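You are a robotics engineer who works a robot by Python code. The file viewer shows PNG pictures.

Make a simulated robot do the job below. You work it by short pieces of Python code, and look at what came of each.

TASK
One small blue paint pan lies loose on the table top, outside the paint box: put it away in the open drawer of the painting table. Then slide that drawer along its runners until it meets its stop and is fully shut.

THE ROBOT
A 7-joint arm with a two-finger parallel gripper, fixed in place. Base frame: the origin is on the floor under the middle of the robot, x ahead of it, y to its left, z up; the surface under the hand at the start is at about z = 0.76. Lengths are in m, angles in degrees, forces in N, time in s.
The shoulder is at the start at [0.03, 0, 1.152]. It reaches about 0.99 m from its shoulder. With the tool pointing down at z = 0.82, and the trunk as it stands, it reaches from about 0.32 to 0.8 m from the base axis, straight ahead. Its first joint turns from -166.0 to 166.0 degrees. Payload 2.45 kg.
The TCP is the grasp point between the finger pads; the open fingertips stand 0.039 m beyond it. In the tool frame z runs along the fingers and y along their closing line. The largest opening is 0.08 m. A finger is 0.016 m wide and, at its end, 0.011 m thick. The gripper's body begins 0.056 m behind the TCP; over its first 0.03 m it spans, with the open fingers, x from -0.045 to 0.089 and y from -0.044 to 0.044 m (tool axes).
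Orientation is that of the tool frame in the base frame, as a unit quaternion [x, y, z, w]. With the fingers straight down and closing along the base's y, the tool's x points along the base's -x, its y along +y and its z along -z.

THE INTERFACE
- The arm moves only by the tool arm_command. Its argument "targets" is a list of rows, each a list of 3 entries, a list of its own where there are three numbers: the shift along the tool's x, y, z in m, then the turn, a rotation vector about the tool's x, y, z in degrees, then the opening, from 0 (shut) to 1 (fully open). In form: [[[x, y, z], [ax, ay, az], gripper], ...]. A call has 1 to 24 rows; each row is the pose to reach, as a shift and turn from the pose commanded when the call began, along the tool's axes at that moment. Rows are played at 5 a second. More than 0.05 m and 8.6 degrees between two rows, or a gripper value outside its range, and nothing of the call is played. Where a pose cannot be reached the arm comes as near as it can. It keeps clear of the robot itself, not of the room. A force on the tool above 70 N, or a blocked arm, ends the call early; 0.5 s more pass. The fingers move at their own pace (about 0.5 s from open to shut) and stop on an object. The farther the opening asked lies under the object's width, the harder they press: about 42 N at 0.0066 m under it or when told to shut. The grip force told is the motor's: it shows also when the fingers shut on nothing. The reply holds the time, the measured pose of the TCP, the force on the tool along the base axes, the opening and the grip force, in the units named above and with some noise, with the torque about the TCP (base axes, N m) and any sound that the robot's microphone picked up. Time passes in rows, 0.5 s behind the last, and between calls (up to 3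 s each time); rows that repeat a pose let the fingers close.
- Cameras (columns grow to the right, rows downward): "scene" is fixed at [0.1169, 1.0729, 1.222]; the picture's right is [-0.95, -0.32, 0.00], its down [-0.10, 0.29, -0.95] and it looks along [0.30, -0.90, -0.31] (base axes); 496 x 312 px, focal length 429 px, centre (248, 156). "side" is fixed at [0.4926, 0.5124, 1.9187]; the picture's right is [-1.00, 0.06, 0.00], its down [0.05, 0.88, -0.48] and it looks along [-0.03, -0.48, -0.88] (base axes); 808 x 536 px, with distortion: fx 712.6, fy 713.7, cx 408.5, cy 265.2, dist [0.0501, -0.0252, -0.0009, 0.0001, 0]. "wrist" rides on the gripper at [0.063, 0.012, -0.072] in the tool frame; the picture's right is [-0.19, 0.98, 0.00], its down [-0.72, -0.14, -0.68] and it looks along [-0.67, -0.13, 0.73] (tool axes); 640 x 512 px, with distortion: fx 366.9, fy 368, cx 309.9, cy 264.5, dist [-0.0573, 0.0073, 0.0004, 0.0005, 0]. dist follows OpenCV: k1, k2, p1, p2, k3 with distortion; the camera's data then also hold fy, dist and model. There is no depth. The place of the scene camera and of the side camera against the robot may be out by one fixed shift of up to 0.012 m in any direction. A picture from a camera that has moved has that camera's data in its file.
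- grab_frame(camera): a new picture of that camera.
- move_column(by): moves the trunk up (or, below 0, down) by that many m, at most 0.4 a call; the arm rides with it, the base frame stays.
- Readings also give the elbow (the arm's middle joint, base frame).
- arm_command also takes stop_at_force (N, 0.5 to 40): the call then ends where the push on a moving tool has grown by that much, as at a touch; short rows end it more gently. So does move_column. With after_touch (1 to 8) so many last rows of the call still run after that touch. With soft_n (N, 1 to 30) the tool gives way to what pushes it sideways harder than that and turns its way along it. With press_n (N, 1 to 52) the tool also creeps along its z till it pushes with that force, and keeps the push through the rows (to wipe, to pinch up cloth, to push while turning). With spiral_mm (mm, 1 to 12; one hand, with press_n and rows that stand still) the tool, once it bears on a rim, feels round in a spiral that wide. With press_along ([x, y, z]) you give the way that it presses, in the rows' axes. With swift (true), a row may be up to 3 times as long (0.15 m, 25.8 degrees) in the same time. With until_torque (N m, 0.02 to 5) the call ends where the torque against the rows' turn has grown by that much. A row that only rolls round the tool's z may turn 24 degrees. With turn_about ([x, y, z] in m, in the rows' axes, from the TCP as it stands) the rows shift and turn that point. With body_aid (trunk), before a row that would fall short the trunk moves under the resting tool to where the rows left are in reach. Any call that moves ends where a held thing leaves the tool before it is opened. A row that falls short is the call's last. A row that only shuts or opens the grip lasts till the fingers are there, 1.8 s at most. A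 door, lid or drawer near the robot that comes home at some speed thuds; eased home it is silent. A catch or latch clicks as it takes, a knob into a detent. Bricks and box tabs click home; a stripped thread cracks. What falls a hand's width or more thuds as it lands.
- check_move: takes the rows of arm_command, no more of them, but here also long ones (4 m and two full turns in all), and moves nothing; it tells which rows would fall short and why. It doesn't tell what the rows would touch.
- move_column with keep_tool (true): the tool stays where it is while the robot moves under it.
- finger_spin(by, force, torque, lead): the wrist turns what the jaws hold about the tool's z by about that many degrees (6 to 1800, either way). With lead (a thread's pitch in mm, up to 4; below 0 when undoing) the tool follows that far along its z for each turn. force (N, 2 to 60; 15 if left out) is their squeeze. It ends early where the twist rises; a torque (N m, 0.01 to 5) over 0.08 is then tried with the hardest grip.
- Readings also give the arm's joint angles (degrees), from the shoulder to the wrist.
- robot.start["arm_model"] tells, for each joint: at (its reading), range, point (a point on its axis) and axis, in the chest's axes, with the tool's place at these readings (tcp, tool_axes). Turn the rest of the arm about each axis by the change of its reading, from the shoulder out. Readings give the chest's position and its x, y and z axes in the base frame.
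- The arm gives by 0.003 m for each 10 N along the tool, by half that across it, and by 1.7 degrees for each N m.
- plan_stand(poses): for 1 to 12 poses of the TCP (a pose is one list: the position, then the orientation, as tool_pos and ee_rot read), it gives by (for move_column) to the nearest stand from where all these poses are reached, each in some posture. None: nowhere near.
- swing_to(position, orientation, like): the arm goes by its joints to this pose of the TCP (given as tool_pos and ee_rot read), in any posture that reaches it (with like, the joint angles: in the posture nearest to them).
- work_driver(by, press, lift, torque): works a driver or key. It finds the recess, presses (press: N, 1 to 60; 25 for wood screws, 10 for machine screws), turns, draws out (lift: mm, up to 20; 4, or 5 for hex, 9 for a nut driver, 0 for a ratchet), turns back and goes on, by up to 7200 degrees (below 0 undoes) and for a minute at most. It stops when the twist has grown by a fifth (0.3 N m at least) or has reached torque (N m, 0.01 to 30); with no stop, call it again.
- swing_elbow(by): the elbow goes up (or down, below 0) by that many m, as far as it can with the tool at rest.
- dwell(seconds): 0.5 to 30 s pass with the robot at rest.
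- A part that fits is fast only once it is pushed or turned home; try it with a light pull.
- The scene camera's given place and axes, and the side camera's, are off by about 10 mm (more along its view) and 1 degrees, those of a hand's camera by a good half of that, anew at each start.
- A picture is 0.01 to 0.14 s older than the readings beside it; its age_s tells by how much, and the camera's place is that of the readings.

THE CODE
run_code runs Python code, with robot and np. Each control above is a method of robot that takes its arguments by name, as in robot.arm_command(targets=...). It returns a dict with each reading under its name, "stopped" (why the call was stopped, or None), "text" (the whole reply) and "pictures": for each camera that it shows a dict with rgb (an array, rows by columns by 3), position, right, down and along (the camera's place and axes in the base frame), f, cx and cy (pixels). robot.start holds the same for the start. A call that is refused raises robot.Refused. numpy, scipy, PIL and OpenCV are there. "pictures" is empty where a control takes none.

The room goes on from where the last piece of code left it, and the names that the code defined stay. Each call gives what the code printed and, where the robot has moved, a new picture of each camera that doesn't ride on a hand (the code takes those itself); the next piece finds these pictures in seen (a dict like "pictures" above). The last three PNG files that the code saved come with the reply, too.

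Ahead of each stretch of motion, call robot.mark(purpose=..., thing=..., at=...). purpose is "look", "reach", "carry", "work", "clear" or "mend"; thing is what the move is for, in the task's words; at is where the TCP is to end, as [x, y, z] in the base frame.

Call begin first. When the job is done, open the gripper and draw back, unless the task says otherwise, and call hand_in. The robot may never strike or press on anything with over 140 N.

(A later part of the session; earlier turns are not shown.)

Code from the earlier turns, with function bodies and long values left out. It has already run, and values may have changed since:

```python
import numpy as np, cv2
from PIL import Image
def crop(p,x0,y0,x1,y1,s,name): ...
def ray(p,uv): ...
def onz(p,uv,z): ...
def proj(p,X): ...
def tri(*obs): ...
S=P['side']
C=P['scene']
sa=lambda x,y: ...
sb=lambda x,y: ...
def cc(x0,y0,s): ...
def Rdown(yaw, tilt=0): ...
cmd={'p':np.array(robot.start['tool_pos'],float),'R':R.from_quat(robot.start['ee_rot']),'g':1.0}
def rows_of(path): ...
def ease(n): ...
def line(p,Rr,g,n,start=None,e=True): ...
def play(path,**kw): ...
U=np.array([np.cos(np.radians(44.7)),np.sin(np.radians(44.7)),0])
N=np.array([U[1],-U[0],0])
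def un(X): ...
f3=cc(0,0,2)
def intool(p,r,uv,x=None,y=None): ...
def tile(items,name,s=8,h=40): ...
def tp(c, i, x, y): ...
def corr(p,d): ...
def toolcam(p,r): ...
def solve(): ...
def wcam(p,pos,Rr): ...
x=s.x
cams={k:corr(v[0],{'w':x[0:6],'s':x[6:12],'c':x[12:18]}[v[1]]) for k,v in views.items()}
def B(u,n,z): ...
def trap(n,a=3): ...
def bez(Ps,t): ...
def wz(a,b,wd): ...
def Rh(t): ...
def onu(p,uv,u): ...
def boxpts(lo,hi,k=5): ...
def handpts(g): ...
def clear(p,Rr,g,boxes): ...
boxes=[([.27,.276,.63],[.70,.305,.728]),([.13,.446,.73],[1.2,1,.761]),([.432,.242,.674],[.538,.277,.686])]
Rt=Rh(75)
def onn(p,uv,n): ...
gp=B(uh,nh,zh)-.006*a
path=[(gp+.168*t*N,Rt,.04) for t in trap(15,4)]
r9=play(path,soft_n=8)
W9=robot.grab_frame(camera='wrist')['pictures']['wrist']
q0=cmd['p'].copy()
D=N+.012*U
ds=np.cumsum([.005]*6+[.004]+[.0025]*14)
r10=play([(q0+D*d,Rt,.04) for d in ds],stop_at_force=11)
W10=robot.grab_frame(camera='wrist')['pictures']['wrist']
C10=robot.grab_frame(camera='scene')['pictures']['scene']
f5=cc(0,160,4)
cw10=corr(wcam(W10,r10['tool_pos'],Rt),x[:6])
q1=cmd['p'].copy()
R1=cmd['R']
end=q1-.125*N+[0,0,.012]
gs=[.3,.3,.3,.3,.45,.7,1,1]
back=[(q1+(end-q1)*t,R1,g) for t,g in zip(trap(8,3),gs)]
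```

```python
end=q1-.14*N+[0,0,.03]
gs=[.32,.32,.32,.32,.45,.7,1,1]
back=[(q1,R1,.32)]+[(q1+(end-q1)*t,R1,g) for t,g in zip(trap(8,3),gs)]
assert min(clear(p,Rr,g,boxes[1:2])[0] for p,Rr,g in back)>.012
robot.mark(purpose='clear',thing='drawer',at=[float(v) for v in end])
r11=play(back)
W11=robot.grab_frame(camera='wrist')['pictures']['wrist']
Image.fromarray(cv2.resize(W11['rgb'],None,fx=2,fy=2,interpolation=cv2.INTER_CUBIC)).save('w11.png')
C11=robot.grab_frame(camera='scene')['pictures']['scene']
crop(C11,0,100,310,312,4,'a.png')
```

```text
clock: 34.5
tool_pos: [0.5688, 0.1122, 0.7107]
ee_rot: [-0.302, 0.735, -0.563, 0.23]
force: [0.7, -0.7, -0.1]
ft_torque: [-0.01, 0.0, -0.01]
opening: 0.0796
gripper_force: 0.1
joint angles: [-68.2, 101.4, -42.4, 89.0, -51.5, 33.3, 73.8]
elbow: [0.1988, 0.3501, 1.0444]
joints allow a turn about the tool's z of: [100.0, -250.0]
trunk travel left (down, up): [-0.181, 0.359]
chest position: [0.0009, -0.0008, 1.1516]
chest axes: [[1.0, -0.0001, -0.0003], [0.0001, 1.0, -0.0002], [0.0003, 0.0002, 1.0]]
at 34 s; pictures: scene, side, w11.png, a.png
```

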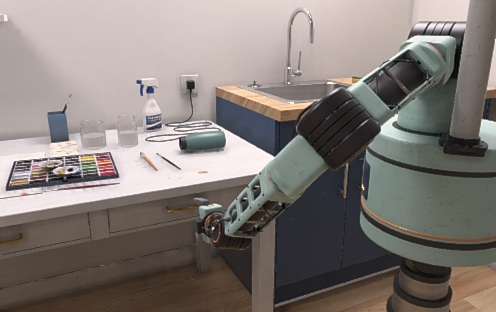

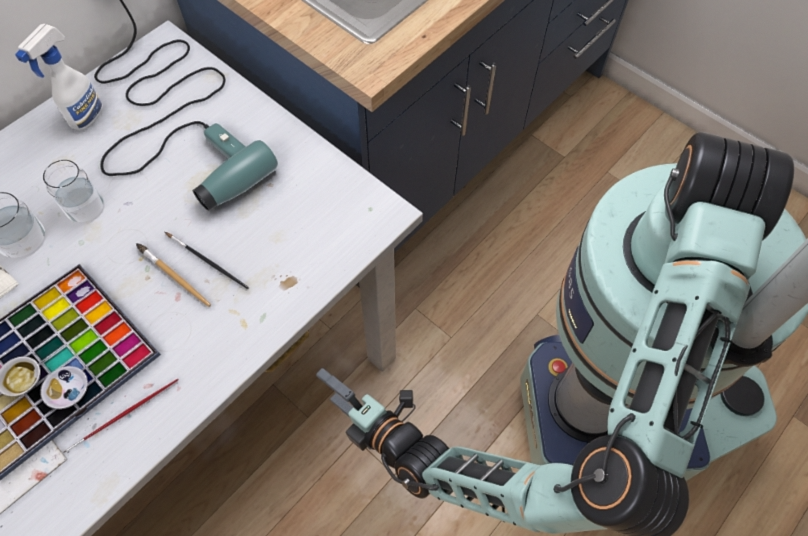

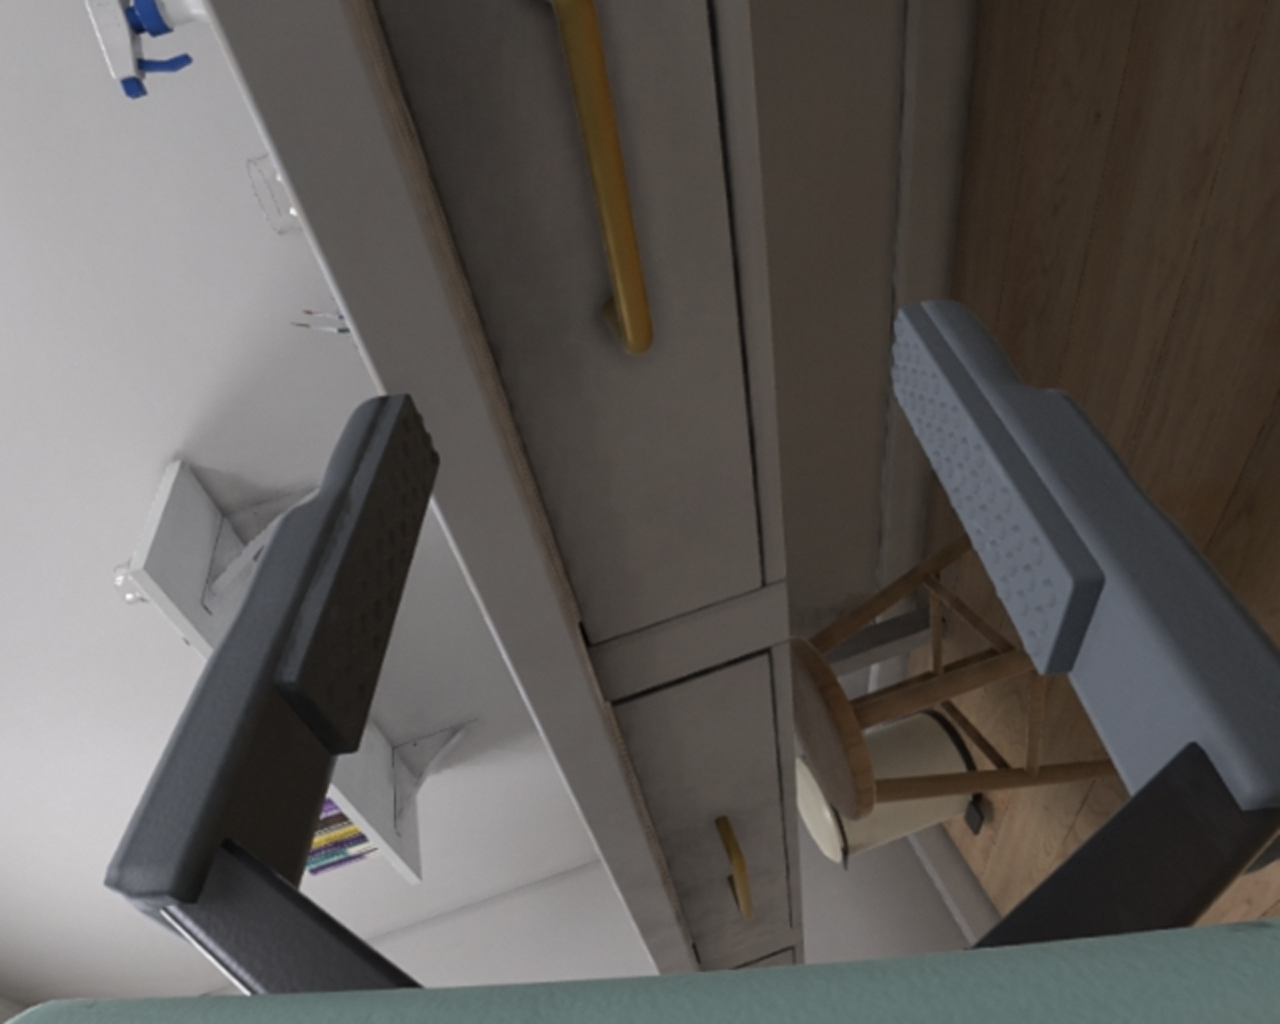

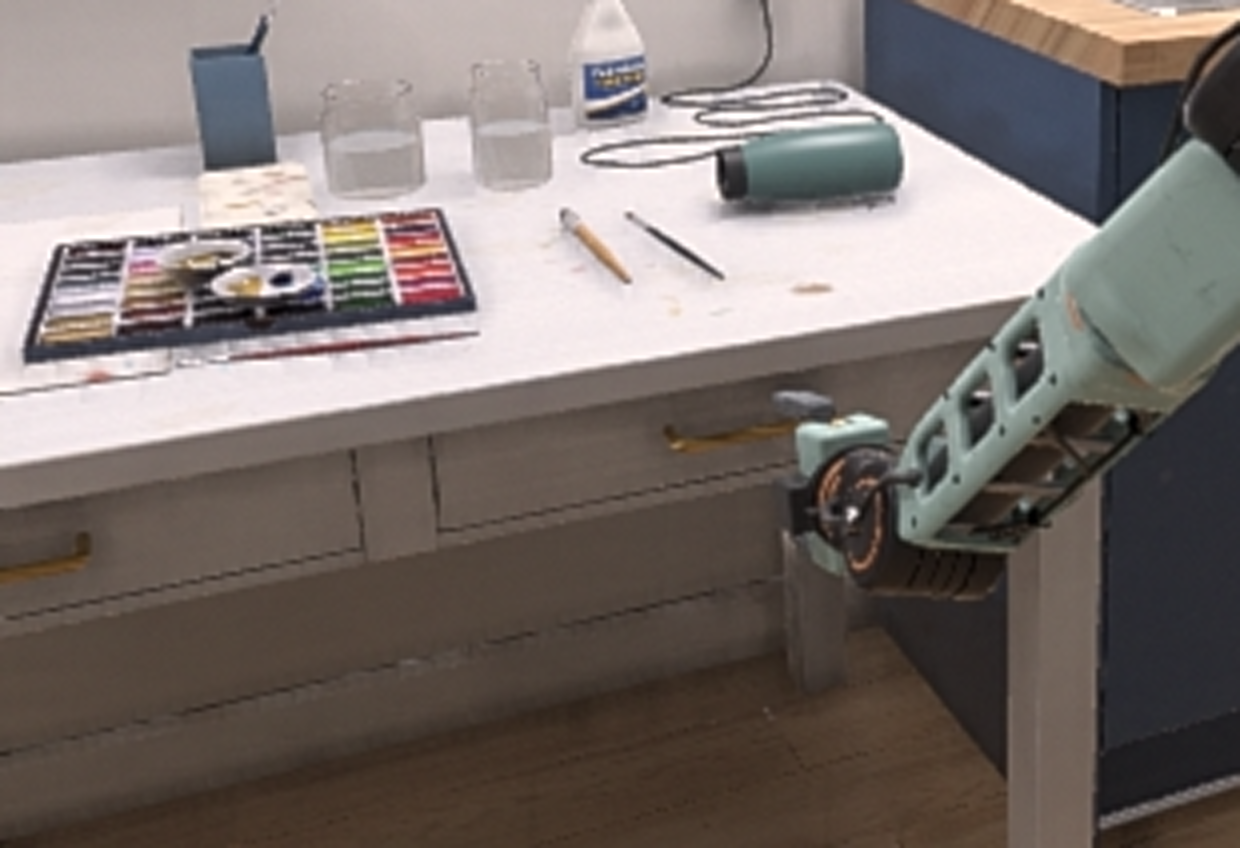

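```python
S11=robot.grab_frame(camera='side')['pictures']['side']
def dif(a,b):
    a=cv2.GaussianBlur(a['rgb'].astype(np.float32),(0,0),1);b=cv2.GaussianBlur(b['rgb'].astype(np.float32),(0,0),1)
    return np.clip(np.abs(a-b)*5,0,255).astype(np.uint8)
Image.fromarray(dif(S,S11)).save('d1.png')
Image.fromarray(cv2.resize(dif(C,C11),None,fx=2,fy=2)).save('d2.png')
crop(W11,270,260,420,380,8,'d3.png')
```

```text
at 34 s; pictures: d1.png, d2.png, d3.png
```

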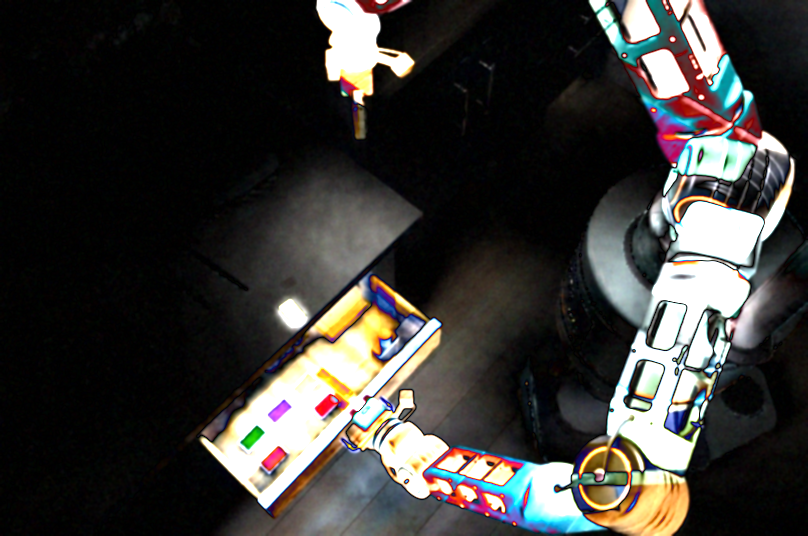

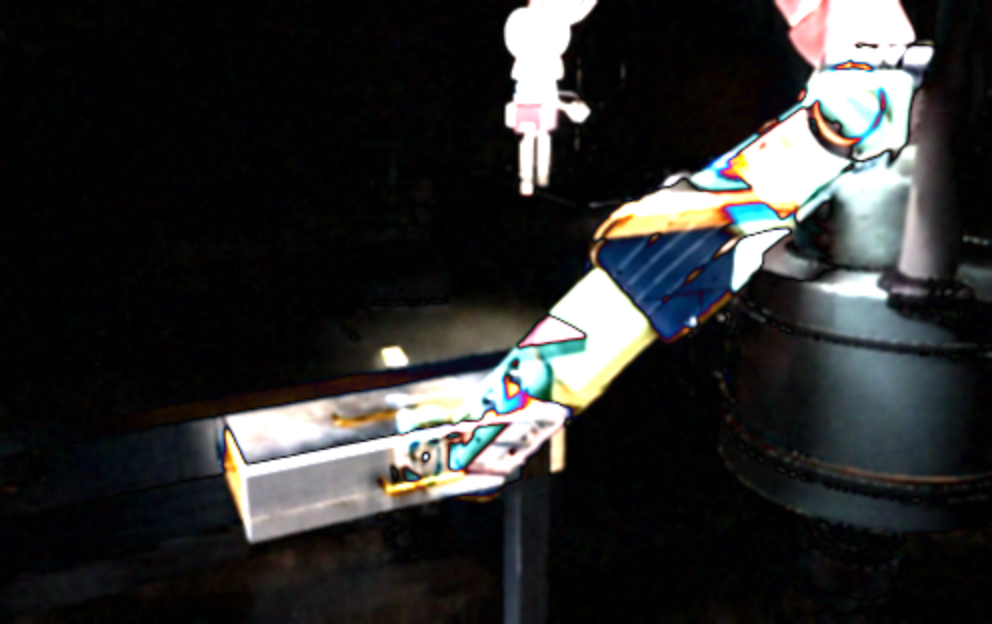

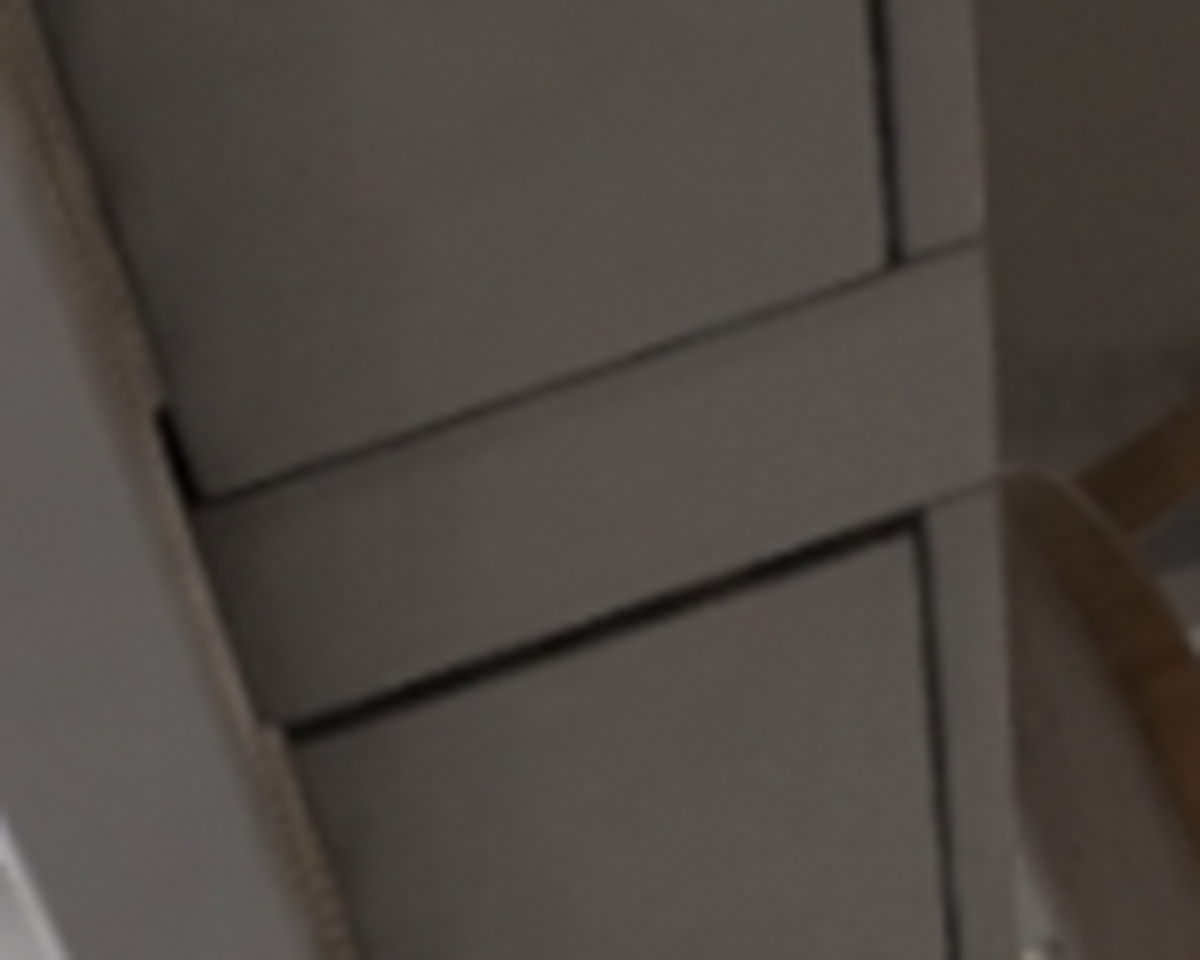

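Request:
hand_in()

```text
Handed in.
```

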